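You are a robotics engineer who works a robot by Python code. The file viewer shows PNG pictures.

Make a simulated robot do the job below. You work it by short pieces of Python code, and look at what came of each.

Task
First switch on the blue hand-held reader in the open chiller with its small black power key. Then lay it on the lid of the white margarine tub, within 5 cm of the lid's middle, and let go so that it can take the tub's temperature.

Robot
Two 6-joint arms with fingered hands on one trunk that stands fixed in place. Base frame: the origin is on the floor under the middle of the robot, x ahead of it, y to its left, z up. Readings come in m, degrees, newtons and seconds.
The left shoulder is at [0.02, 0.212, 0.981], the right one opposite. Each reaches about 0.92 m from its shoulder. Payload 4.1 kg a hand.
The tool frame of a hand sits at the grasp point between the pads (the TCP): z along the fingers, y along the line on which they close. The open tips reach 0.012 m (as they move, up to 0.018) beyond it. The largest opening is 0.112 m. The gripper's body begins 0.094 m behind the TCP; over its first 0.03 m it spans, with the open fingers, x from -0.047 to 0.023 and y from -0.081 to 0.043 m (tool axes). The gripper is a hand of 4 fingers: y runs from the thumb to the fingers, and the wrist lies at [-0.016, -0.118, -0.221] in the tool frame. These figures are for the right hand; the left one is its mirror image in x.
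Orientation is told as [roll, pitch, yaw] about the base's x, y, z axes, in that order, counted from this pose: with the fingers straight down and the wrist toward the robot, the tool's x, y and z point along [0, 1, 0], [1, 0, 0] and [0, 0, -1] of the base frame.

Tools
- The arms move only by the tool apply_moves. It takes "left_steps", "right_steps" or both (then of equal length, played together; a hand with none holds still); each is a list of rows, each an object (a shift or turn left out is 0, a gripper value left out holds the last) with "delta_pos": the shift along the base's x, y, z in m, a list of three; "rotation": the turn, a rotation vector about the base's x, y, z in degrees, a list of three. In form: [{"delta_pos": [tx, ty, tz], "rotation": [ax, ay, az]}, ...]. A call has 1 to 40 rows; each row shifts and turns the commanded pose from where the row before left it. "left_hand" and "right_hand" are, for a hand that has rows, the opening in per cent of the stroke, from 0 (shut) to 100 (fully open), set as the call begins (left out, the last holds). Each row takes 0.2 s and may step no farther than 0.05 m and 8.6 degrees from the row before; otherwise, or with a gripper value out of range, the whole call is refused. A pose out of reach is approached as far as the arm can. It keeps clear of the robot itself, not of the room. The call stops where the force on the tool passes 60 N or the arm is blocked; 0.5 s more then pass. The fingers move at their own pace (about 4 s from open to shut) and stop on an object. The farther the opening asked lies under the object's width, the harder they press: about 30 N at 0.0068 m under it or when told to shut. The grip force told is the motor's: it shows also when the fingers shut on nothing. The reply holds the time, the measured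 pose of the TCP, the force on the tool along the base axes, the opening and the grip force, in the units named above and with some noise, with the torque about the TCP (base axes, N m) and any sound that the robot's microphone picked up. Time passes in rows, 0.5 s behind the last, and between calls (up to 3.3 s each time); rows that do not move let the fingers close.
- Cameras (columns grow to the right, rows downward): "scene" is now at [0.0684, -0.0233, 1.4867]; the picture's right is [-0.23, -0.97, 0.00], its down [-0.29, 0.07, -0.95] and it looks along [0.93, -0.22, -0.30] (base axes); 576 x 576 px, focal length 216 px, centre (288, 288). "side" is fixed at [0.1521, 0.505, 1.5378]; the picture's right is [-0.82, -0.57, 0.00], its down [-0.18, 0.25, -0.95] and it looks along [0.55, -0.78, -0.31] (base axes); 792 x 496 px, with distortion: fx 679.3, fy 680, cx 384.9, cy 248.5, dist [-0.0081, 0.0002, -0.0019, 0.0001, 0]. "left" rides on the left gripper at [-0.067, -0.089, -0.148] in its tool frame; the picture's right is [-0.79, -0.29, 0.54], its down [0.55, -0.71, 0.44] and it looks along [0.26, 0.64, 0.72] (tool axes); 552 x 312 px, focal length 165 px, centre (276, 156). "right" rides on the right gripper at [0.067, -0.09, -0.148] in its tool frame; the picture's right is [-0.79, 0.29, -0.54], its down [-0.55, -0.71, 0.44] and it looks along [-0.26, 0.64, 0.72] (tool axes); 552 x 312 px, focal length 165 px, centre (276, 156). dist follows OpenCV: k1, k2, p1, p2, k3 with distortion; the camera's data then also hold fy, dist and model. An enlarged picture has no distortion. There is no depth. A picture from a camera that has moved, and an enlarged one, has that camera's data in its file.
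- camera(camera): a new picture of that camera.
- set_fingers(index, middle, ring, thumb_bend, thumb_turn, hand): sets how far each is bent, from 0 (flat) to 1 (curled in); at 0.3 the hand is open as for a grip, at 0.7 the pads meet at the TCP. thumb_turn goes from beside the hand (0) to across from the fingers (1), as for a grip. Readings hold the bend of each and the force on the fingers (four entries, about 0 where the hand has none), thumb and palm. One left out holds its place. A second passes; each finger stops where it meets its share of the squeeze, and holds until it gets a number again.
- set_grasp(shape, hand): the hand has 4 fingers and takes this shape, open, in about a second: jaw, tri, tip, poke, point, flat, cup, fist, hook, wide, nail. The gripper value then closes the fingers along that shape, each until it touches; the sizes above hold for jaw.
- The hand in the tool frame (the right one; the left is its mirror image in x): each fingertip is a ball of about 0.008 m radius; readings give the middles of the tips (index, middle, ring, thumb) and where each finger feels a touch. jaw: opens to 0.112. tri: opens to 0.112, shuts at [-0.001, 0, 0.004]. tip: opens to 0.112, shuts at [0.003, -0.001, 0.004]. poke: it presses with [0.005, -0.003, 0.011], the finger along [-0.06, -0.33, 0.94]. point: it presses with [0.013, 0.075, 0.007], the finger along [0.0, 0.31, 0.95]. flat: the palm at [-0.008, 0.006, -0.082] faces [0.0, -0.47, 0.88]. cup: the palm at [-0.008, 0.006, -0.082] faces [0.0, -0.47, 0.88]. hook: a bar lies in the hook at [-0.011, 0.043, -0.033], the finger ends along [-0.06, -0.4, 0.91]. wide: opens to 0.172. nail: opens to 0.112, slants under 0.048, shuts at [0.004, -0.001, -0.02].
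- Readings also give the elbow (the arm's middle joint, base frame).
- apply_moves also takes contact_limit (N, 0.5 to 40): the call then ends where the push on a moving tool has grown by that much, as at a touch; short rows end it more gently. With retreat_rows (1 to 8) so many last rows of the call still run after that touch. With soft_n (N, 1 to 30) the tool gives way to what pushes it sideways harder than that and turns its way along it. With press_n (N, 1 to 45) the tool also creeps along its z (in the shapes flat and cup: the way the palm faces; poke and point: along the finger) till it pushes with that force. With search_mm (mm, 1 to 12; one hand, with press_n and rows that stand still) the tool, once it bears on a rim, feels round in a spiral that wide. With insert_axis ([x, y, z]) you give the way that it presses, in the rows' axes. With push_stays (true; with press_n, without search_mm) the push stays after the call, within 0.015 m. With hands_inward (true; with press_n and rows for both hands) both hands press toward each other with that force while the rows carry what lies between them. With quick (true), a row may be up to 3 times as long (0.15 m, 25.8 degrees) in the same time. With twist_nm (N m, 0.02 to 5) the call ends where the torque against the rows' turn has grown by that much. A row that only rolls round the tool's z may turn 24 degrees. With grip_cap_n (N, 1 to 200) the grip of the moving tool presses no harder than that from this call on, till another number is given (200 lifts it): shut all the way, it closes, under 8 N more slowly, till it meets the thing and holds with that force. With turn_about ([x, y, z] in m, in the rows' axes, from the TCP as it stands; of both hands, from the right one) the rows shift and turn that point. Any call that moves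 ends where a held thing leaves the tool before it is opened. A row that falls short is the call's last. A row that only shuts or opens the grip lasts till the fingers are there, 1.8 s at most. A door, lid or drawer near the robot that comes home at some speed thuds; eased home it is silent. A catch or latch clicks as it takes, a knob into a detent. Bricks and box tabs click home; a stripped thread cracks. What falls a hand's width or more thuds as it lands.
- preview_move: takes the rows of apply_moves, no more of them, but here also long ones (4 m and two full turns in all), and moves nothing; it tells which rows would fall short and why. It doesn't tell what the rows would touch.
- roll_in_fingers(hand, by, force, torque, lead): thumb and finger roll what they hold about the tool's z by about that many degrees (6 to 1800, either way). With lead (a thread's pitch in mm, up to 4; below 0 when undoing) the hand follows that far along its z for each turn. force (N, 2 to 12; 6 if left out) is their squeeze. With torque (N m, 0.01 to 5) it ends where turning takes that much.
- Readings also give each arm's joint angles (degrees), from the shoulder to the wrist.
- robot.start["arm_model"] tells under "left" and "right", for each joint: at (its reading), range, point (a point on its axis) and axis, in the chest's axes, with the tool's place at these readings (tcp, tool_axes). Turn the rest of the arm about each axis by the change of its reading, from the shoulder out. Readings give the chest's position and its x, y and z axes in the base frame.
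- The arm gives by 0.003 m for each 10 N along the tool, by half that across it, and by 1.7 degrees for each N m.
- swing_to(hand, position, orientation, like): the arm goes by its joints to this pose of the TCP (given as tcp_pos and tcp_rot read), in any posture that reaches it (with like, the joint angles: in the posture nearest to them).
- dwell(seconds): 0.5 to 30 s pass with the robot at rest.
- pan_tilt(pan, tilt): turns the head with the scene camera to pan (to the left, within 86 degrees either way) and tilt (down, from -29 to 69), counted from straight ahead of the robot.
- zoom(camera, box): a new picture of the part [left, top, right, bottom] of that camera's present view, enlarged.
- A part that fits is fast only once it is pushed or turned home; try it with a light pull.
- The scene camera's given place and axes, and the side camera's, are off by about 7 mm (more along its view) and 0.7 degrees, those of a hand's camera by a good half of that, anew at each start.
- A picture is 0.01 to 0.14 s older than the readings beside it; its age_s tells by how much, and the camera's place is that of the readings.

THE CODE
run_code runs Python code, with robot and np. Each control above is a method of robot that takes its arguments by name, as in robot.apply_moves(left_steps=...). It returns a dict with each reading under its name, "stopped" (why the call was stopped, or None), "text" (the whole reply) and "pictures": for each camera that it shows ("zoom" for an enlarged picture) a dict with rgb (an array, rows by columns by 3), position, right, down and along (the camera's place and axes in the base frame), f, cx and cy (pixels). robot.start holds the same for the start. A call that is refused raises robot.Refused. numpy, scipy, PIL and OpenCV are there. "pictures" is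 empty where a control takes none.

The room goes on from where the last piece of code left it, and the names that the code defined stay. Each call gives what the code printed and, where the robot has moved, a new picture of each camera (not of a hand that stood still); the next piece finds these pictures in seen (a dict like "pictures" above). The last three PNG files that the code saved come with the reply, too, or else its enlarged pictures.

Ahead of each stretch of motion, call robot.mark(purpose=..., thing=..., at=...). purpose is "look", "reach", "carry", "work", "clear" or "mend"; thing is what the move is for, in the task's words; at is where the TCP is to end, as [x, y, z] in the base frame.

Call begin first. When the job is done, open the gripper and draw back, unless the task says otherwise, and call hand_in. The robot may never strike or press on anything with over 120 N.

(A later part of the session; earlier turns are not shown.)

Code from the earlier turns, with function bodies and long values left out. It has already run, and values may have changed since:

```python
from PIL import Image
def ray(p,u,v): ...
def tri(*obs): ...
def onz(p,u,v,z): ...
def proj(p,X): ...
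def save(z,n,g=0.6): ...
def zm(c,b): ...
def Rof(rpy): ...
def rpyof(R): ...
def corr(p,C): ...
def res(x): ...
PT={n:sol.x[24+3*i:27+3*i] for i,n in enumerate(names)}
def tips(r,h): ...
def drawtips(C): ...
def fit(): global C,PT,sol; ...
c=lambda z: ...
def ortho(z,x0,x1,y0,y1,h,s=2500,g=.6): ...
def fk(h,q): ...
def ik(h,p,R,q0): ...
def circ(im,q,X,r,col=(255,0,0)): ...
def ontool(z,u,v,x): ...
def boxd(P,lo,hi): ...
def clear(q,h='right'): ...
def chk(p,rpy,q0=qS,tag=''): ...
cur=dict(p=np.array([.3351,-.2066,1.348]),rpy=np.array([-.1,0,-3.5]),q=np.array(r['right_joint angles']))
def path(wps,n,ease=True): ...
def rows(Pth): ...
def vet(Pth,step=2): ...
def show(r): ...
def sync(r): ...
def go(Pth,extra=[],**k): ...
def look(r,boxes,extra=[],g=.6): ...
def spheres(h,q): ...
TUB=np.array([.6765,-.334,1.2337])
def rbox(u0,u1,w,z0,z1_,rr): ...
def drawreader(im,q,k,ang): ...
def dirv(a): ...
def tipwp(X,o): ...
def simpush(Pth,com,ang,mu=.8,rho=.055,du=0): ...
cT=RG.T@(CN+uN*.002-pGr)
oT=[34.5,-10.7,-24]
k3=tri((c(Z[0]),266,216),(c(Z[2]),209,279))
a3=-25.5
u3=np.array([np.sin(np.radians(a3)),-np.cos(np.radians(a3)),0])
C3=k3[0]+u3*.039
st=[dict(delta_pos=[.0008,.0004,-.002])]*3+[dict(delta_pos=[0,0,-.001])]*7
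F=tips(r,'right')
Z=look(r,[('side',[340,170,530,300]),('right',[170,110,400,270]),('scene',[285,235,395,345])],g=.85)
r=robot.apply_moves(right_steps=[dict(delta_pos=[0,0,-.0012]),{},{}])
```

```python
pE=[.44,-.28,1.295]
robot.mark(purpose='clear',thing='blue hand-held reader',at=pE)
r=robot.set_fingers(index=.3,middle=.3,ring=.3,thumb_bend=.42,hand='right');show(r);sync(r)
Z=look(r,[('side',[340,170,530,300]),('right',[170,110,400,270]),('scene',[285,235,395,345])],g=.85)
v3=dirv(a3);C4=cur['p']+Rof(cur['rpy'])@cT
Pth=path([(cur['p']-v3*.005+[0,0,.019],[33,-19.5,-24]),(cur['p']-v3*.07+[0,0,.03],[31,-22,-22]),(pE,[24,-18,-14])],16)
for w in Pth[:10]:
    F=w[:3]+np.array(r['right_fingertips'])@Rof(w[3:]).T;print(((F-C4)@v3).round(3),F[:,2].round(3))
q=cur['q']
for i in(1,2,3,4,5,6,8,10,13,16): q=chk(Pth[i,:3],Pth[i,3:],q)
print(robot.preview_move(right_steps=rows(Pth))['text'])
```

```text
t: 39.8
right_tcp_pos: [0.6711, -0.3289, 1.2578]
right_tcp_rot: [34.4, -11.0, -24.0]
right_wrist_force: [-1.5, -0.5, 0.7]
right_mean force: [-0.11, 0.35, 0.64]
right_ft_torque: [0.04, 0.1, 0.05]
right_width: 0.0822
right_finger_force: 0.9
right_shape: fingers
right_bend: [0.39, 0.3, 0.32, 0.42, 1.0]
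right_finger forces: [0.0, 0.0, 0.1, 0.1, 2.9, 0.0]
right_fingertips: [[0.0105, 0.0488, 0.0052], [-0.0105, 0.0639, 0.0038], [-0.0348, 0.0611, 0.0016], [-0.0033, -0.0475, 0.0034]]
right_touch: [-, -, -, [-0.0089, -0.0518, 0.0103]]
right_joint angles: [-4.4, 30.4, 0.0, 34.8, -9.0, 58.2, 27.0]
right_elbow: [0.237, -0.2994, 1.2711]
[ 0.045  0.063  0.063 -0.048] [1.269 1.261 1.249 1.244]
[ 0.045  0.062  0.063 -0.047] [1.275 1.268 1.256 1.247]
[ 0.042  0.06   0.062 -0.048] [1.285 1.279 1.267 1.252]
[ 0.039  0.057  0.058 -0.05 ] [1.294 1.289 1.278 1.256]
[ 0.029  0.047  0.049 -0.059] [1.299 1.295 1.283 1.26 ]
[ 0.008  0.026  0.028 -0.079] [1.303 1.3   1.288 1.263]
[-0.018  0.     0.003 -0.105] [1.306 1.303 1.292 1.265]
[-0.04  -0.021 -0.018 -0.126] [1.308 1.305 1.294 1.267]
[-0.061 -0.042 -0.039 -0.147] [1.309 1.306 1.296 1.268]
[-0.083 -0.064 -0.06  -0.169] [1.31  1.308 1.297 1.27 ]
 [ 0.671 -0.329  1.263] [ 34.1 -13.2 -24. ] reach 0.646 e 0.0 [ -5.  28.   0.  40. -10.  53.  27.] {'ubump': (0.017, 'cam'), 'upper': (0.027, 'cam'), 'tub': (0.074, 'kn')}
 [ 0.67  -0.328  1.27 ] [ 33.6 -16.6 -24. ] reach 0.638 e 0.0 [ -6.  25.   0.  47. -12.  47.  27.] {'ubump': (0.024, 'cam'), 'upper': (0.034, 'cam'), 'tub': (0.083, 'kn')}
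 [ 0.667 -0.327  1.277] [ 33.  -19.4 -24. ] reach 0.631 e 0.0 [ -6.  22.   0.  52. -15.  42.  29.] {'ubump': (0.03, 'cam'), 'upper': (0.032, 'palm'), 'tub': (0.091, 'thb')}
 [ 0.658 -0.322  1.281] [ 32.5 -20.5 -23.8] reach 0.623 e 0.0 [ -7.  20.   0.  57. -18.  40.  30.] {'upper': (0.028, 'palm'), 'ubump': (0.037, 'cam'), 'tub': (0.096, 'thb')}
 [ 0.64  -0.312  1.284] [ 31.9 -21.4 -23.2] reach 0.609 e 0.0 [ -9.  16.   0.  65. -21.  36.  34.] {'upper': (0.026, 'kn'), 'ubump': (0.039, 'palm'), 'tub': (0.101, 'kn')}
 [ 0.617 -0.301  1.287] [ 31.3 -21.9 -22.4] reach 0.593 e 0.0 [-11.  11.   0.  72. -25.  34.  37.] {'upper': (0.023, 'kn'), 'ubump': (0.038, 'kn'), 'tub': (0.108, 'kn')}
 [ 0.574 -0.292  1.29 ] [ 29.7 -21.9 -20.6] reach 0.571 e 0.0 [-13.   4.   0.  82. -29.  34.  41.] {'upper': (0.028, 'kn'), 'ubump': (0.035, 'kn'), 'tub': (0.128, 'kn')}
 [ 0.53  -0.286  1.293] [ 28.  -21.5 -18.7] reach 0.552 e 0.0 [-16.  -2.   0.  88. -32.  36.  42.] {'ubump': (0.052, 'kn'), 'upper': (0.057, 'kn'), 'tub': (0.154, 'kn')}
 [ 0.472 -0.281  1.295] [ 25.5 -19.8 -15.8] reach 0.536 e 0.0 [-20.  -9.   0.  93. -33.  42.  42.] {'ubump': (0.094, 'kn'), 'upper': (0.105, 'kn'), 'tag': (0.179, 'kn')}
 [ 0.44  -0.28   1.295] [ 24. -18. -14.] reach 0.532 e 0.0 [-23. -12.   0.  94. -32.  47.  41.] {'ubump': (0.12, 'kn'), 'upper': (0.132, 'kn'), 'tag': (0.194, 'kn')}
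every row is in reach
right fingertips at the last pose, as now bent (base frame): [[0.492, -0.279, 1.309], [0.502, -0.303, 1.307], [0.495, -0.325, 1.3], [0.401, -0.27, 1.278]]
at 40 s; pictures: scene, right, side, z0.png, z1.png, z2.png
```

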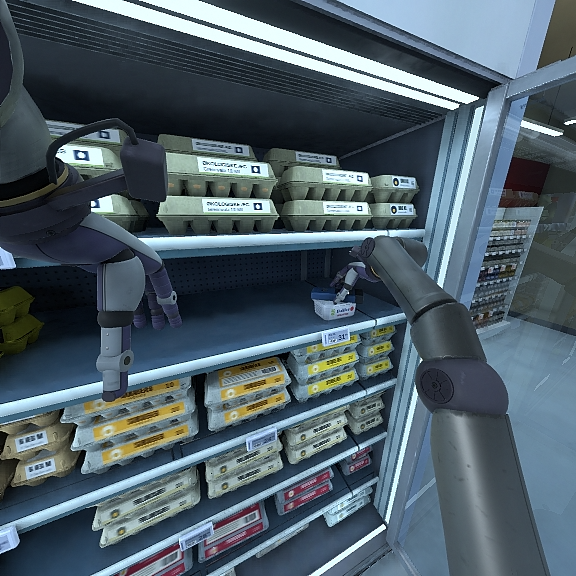

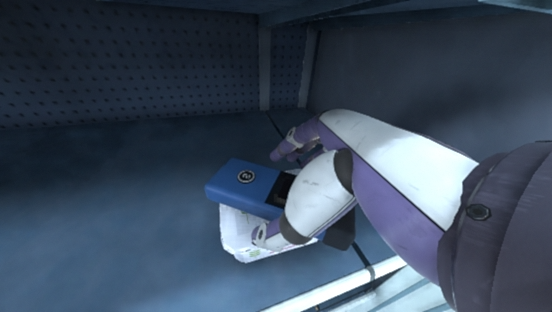

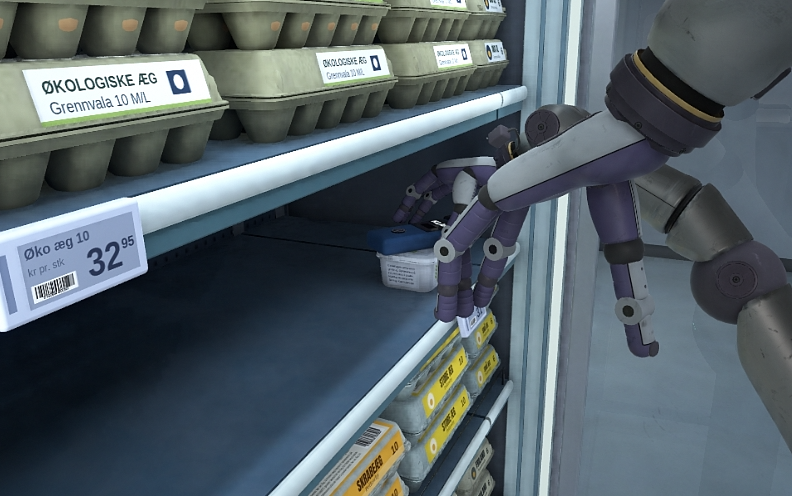

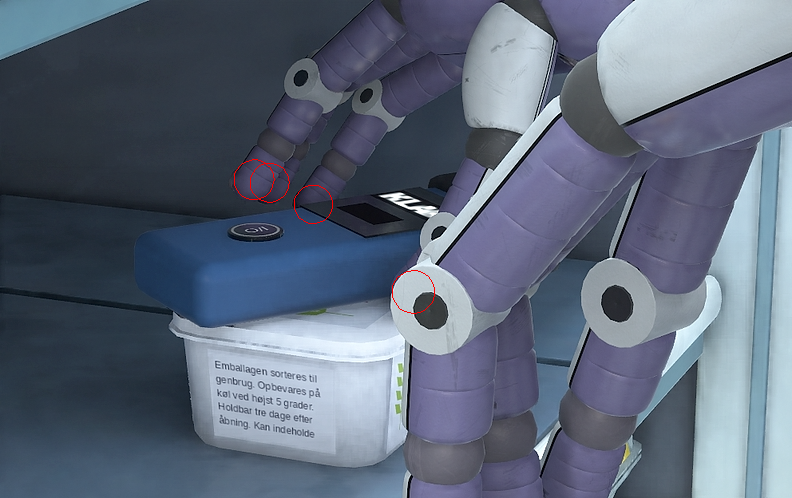

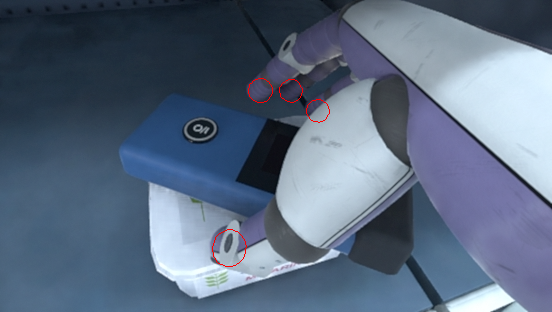

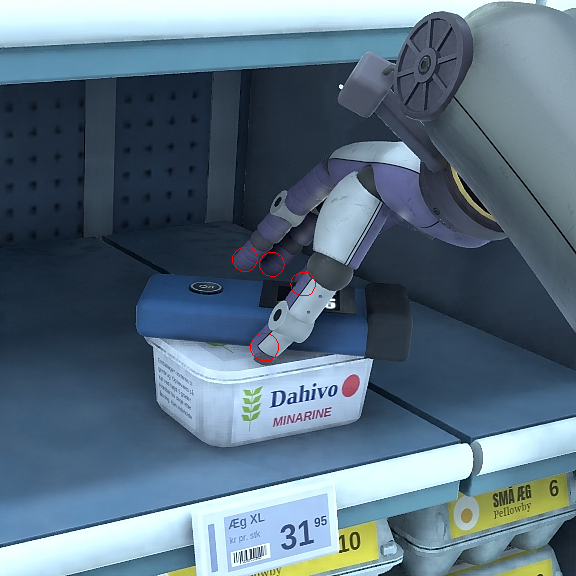

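```python
Pth=path([(cur['p']+[0,0,.006],[34.3,-11.8,-24]),(cur['p']-v3*.005+[0,0,.021],[33,-19.5,-24]),(cur['p']-v3*.07+[0,0,.03],[31,-22,-22]),(pE,[24,-18,-14])],18)
q=cur['q']
for i in(1,2,3,4): q=chk(Pth[i,:3],Pth[i,3:],q)
r=go(Pth)
Z=[]
for i,(cn,b) in enumerate([('side',[350,190,482,273]),('right',[200,90,340,170]),('scene',[290,250,386,346])]):
    z=zm(cn,b);z['cam']=cn;Z.append(z);save(z,f'z{i}.png',.85)
```

```text
[ 0.671 -0.329  1.263] [ 34.3 -11.7 -24. ] reach 0.652 e 0.0 [-5. 30.  0. 35. -9. 58. 27.] {'ubump': (0.012, 'cam'), 'upper': (0.023, 'cam'), 'tub': (0.074, 'kn')}
 [ 0.671 -0.329  1.269] [ 34.  -13.9 -24. ] reach 0.648 e 0.0 [ -5.  28.   0.  39. -11.  54.  27.] {'ubump': (0.016, 'cam'), 'upper': (0.028, 'cam'), 'tub': (0.081, 'kn')}
 [ 0.669 -0.328  1.276] [ 33.4 -17.9 -24. ] reach 0.637 e 0.0 [ -6.  24.   0.  48. -13.  46.  28.] {'ubump': (0.025, 'cam'), 'upper': (0.031, 'palm'), 'tub': (0.09, 'kn')}
 [ 0.664 -0.326  1.28 ] [ 32.8 -19.9 -24. ] reach 0.63 e 0.0 [ -7.  22.   0.  53. -16.  42.  29.] {'upper': (0.028, 'palm'), 'ubump': (0.031, 'cam'), 'tub': (0.094, 'thb')}
t: 43.9
right_tcp_pos: [0.4412, -0.2812, 1.2944]
right_tcp_rot: [24.3, -18.0, -14.2]
right_wrist_force: [-0.3, 0.1, -0.4]
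right_ft_torque: [0.02, 0.02, -0.03]
right_width: 0.0958
right_finger_force: 0.0
right_shape: fingers
right_bend: [0.3, 0.3, 0.3, 0.47, 1.0]
right_finger forces: [0.0, 0.1, 0.0, 0.0, 0.1, 0.0]
right_fingertips: [[0.0115, 0.0626, 0.0031], [-0.0105, 0.0639, 0.0038], [-0.0334, 0.0642, 0.0007], [-0.0041, -0.0474, 0.0029]]
right_joint angles: [-22.6, -12.2, 0.0, 94.1, -31.6, 46.8, 41.0]
right_elbow: [-0.0202, -0.3536, 1.3237]
right joints allow a turn about the tool's z of: [90.0, -100.0]
at 44 s; pictures: scene, right, side, z0.png, z1.png, z2.png
```

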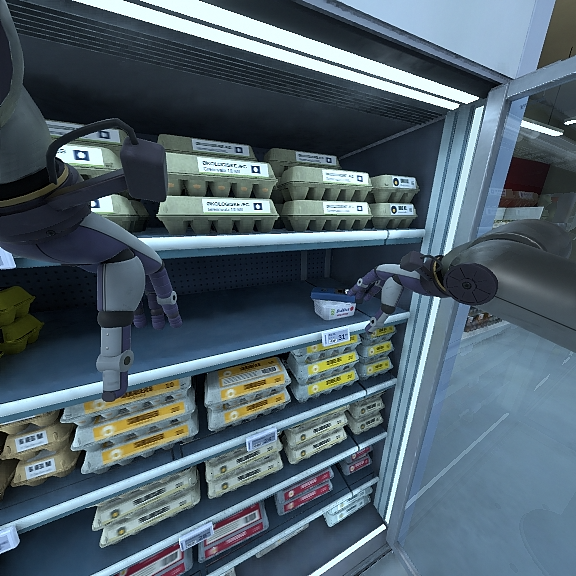

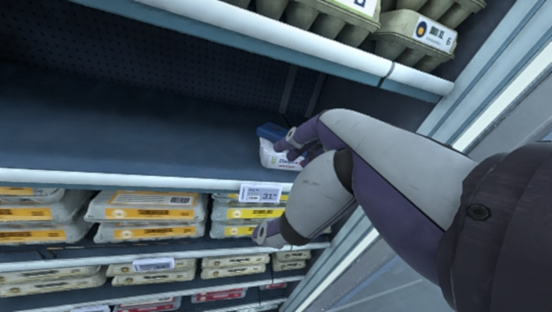

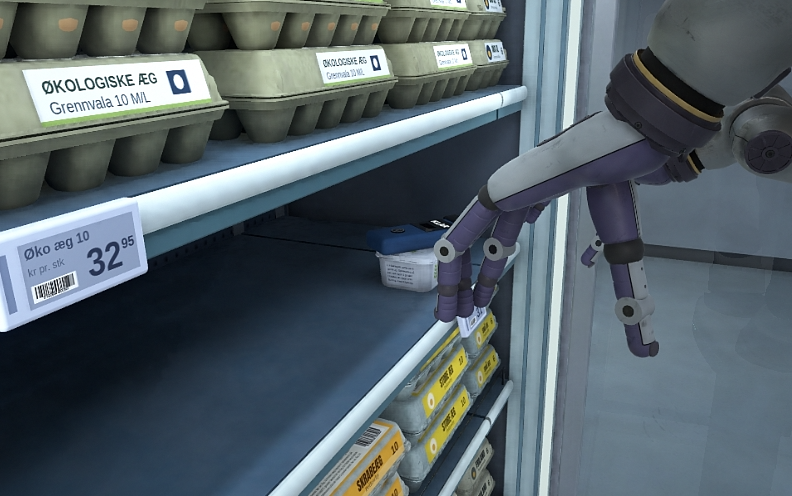

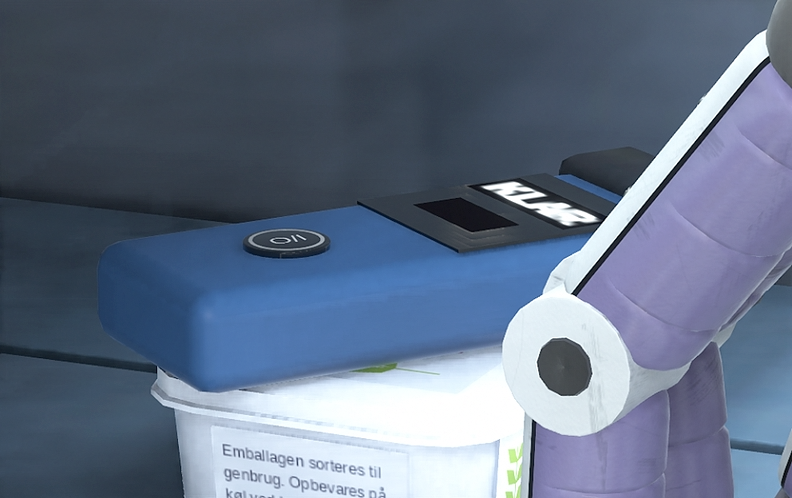

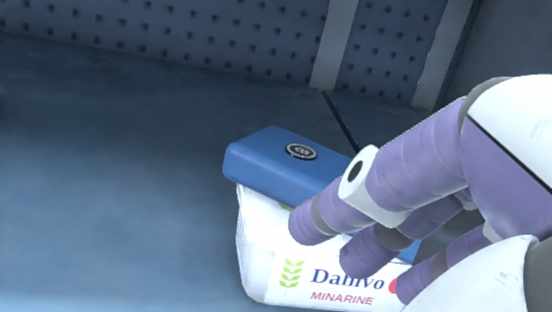

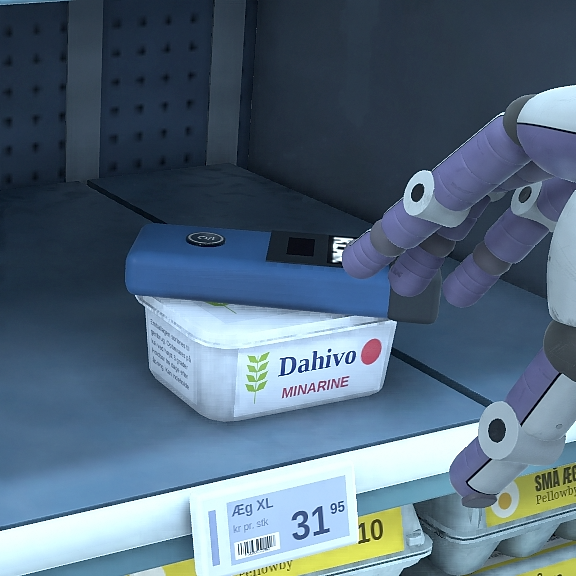

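```python
k4=tri((c(Z[0]),287,239),(c(Z[2]),205,237.5));C5=k4[0]+u3*.039
E2=tri((c(Z[0]),226,449),(c(Z[2]),151,321));print(k4,C5-TUB,E2[0]-PT['E'])
r=robot.dwell(seconds=3);print(r['t'],[l for l in r['text'].split('\n') if 'heard' in l])
Z=[]
for i,(cn,b) in enumerate([('side',[350,190,482,273]),('scene',[290,250,386,346])]):
    z=zm(cn,b);z['cam']=cn;Z.append(z);save(z,f'z{i}.png',.85)
```

```text
(array([ 0.694 , -0.2994,  1.2613]), [0.0, 0.0]) [ 0.00071007 -0.00060083  0.0276    ] [3.33791728e-03 3.75879287e-05 2.90640771e-04]
46.9 []
at 47 s; pictures: scene, side, z0.png, z1.png
```

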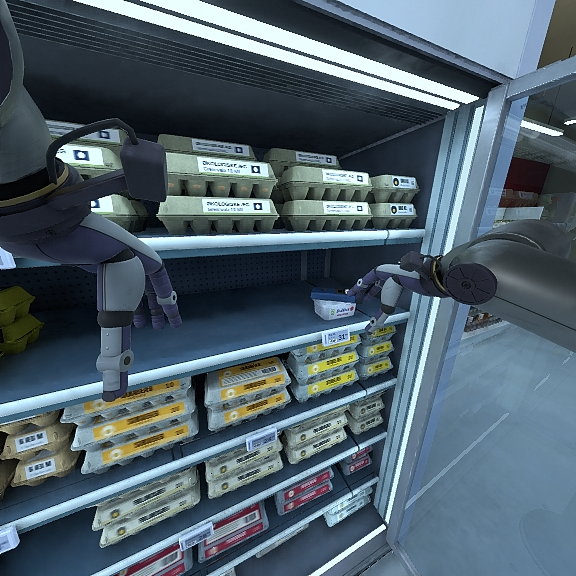

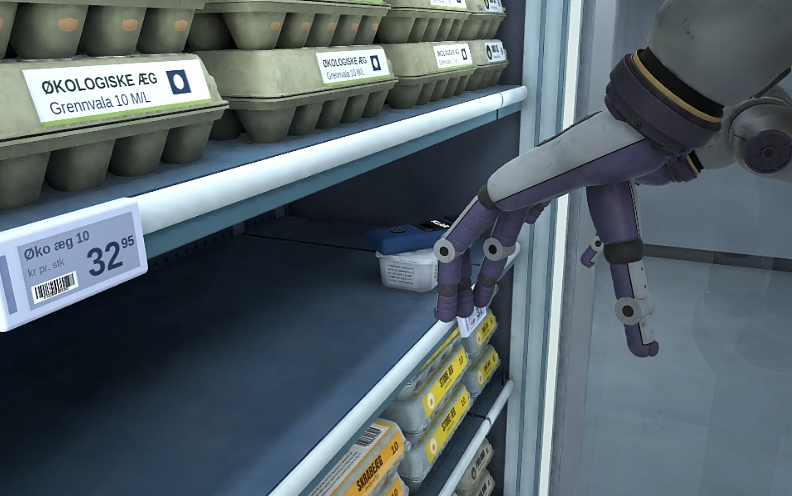

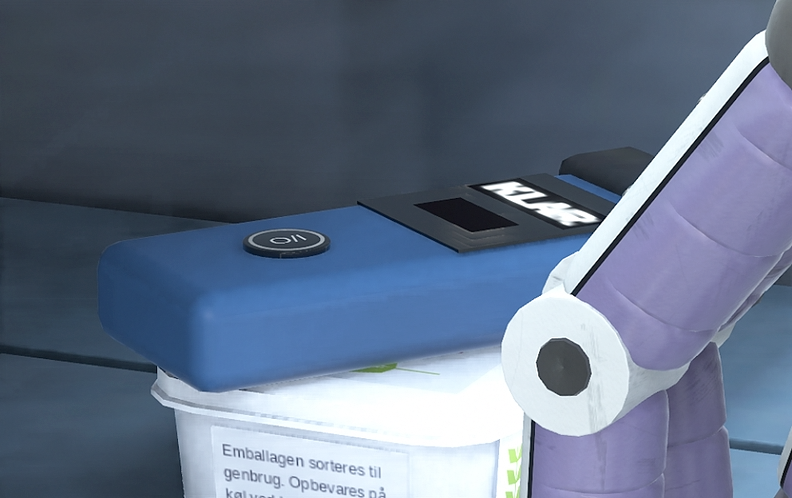

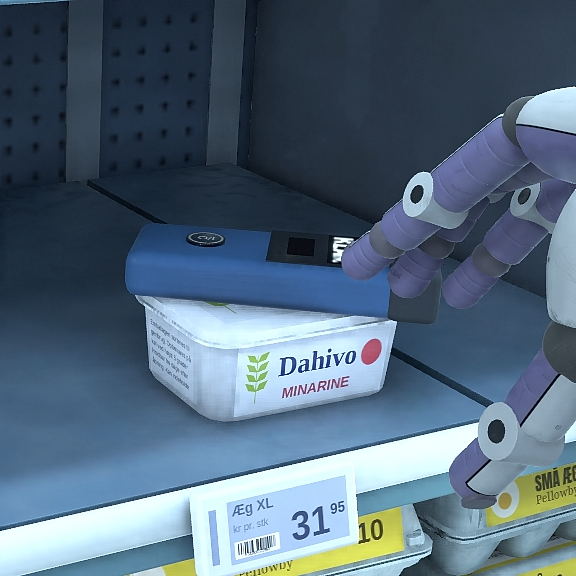

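```python
for k in range(3):
    r=robot.dwell(seconds=5);print(r['t'],[l for l in r['text'].split('\n') if 'heard' in l])
    z=zm('side',[350,190,482,273]);m=z['rgb'][203:228,435:500].max();print(m)
    if m>150: break
save(z,'z0.png',.85)
```

```text
51.9 []
89
56.9 []
89
61.9 []
88
at 62 s; pictures: scene, side, z0.png
```

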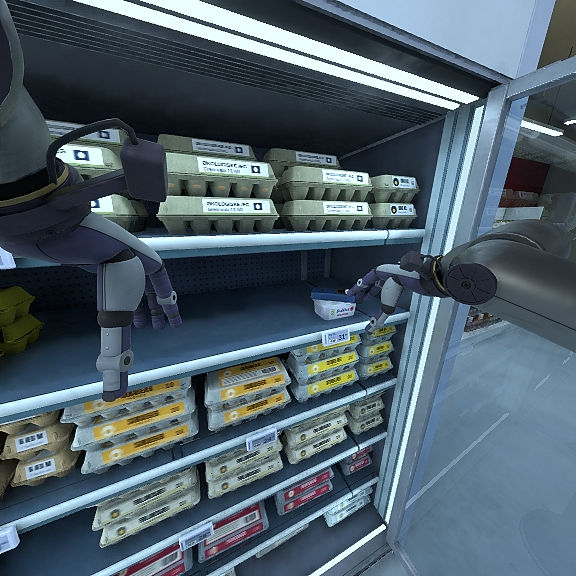

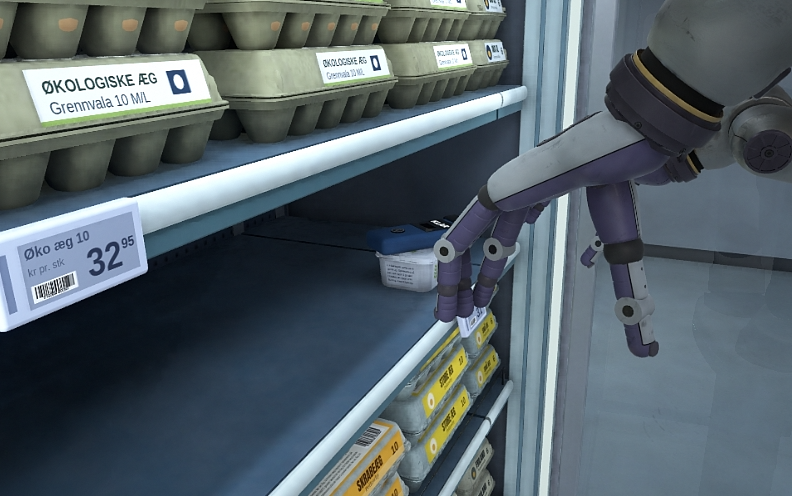

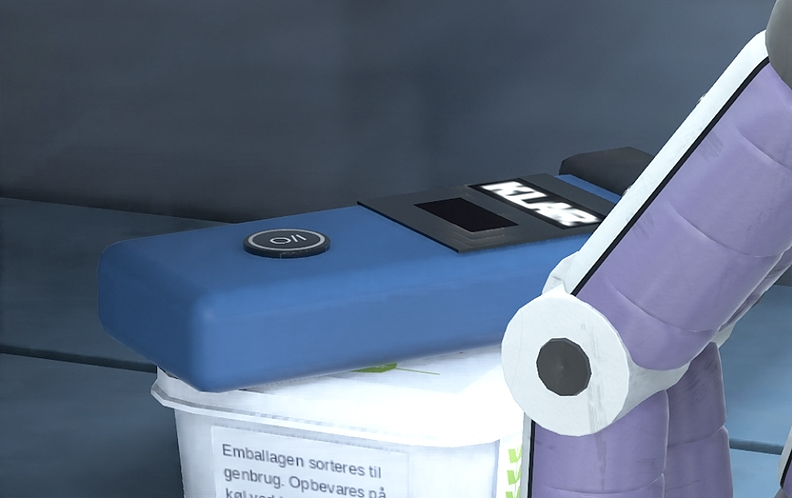

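```python
pE=[.40,-.275,1.30]
robot.mark(purpose='clear',thing='blue hand-held reader',at=pE)
Pth=path([(pE,[20,-15,-10])],5);chk(Pth[-1,:3],Pth[-1,3:],cur['q'])
r=go(Pth,right_hand=100)
ims=[zm('side',[400,205,460,243])['rgb'].astype(float) for _ in range(4)]
Image.fromarray((255*np.clip(np.mean(ims,0)/110,0,1)**.7).astype(np.uint8)).save('z0.png')
z=zm('scene',[305,270,369,334]);save(z,'z1.png',.6)
z=zm('right',[220,95,340,163]);save(z,'z2.png',.6)
```

```text
[ 0.4   -0.275  1.3  ] [ 20. -15. -10.] reach 0.538 e 0.0 [-29. -15.   0.  93. -32.  58.  39.] {'ubump': (0.148, 'kn'), 'upper': (0.162, 'kn'), 'tag': (0.219, 'kn')}
t: 63.3
right_tcp_pos: [0.4026, -0.2739, 1.3014]
right_tcp_rot: [20.0, -15.0, -10.1]
right_wrist_force: [-0.1, 0.6, 0.5]
right_ft_torque: [-0.01, 0.0, 0.01]
right_width: 0.1073
right_finger_force: 0.1
right_shape: jaw
right_bend: [0.3, 0.3, 0.3, 0.33, 0.97]
right_finger forces: [0.1, 0.1, 0.1, 0.0, 0.0, 0.0]
right_fingertips: [[0.0123, 0.063, 0.004], [-0.011, 0.0635, 0.0045], [-0.0334, 0.0642, 0.0007], [-0.0002, -0.0644, 0.0019]]
right_joint angles: [-28.6, -14.3, 0.0, 91.9, -32.3, 57.4, 39.0]
right_elbow: [-0.0332, -0.3646, 1.3196]
right joints allow a turn about the tool's z of: [80.0, -90.0]
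at 63 s; pictures: scene, right, side, z0.png, z1.png, z2.png
```

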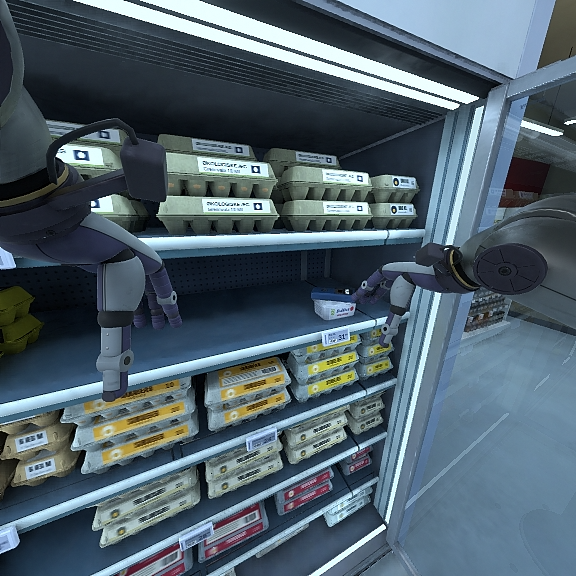

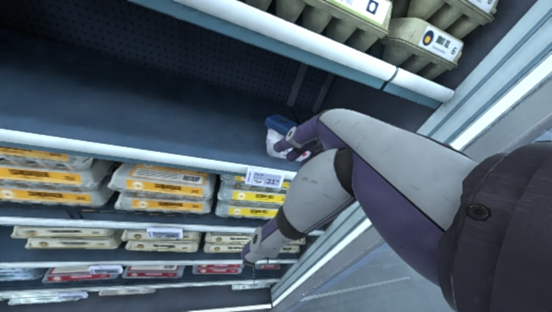

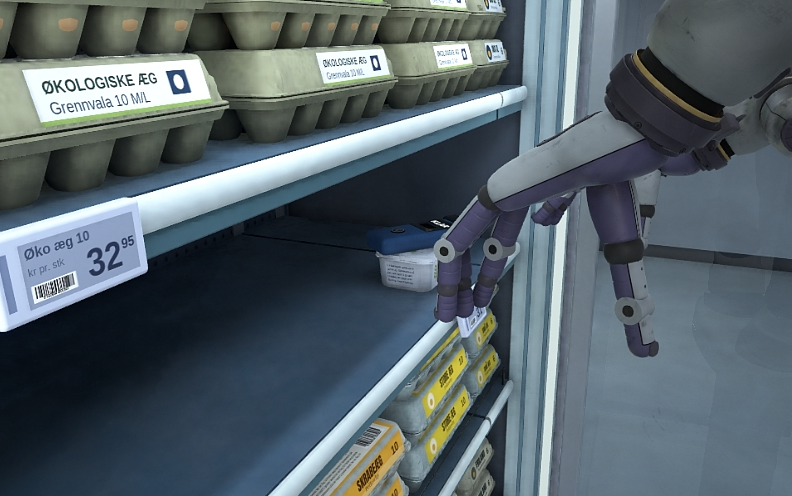

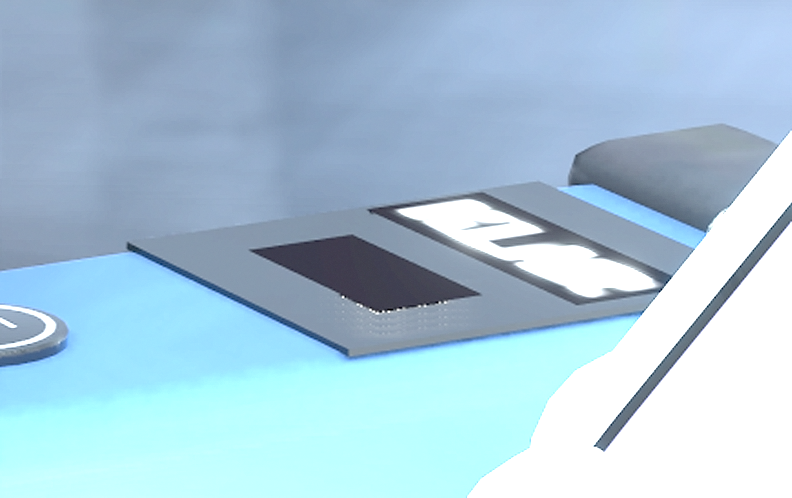

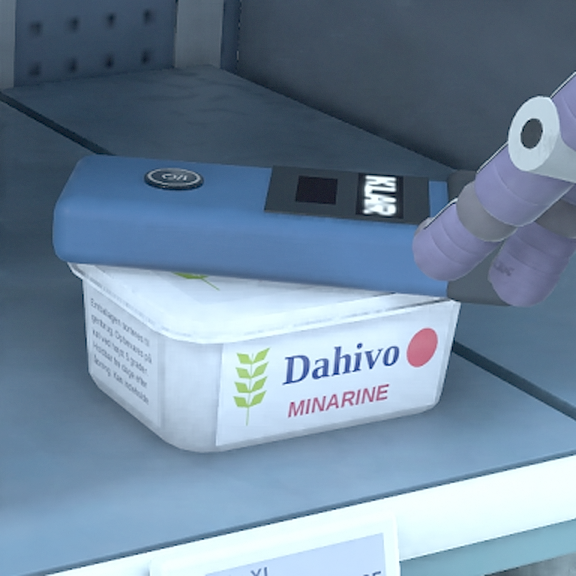

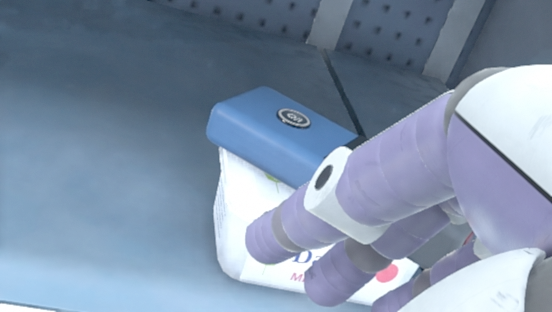

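```python
for s in (4,12,22):
    r=robot.dwell(seconds=s);z=zm('side',[350,190,482,273]);m=z['rgb'][203:228,435:500].max()
    print(r['t'],m,[l for l in r['text'].split('\n') if 'heard' in l])
    if m>150: break
save(z,'z0.png',.85)
```

```text
67.3 89 []
79.3 89 []
101.3 88 []
at 101 s; pictures: scene, side, z0.png
```

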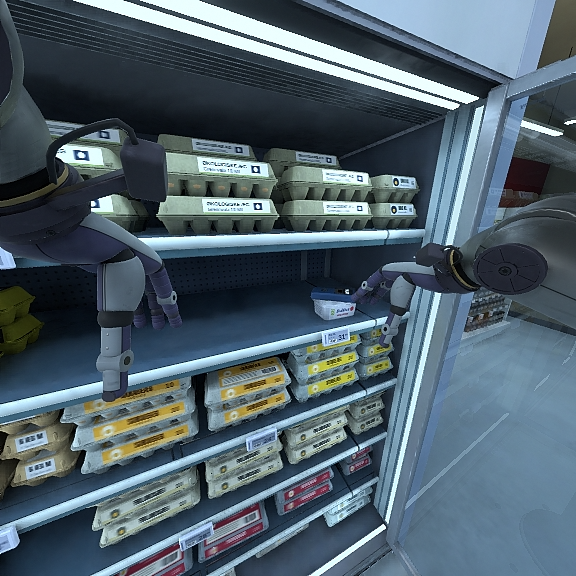

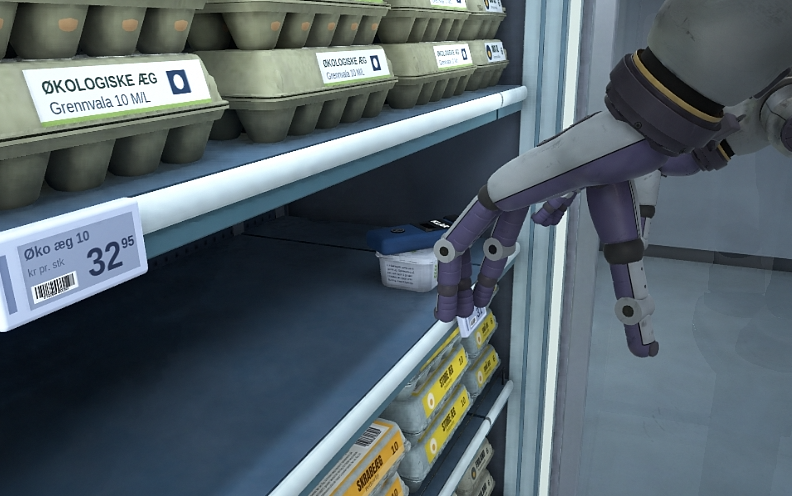

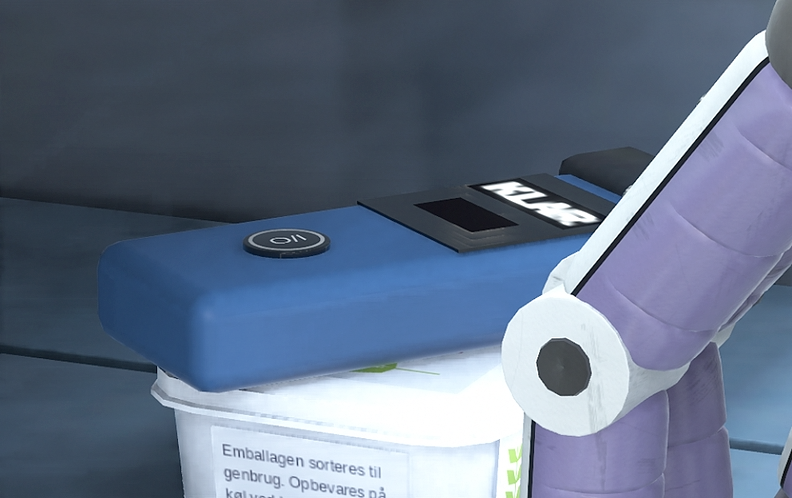

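Request:
hand_in()

```text
Handed in.
```

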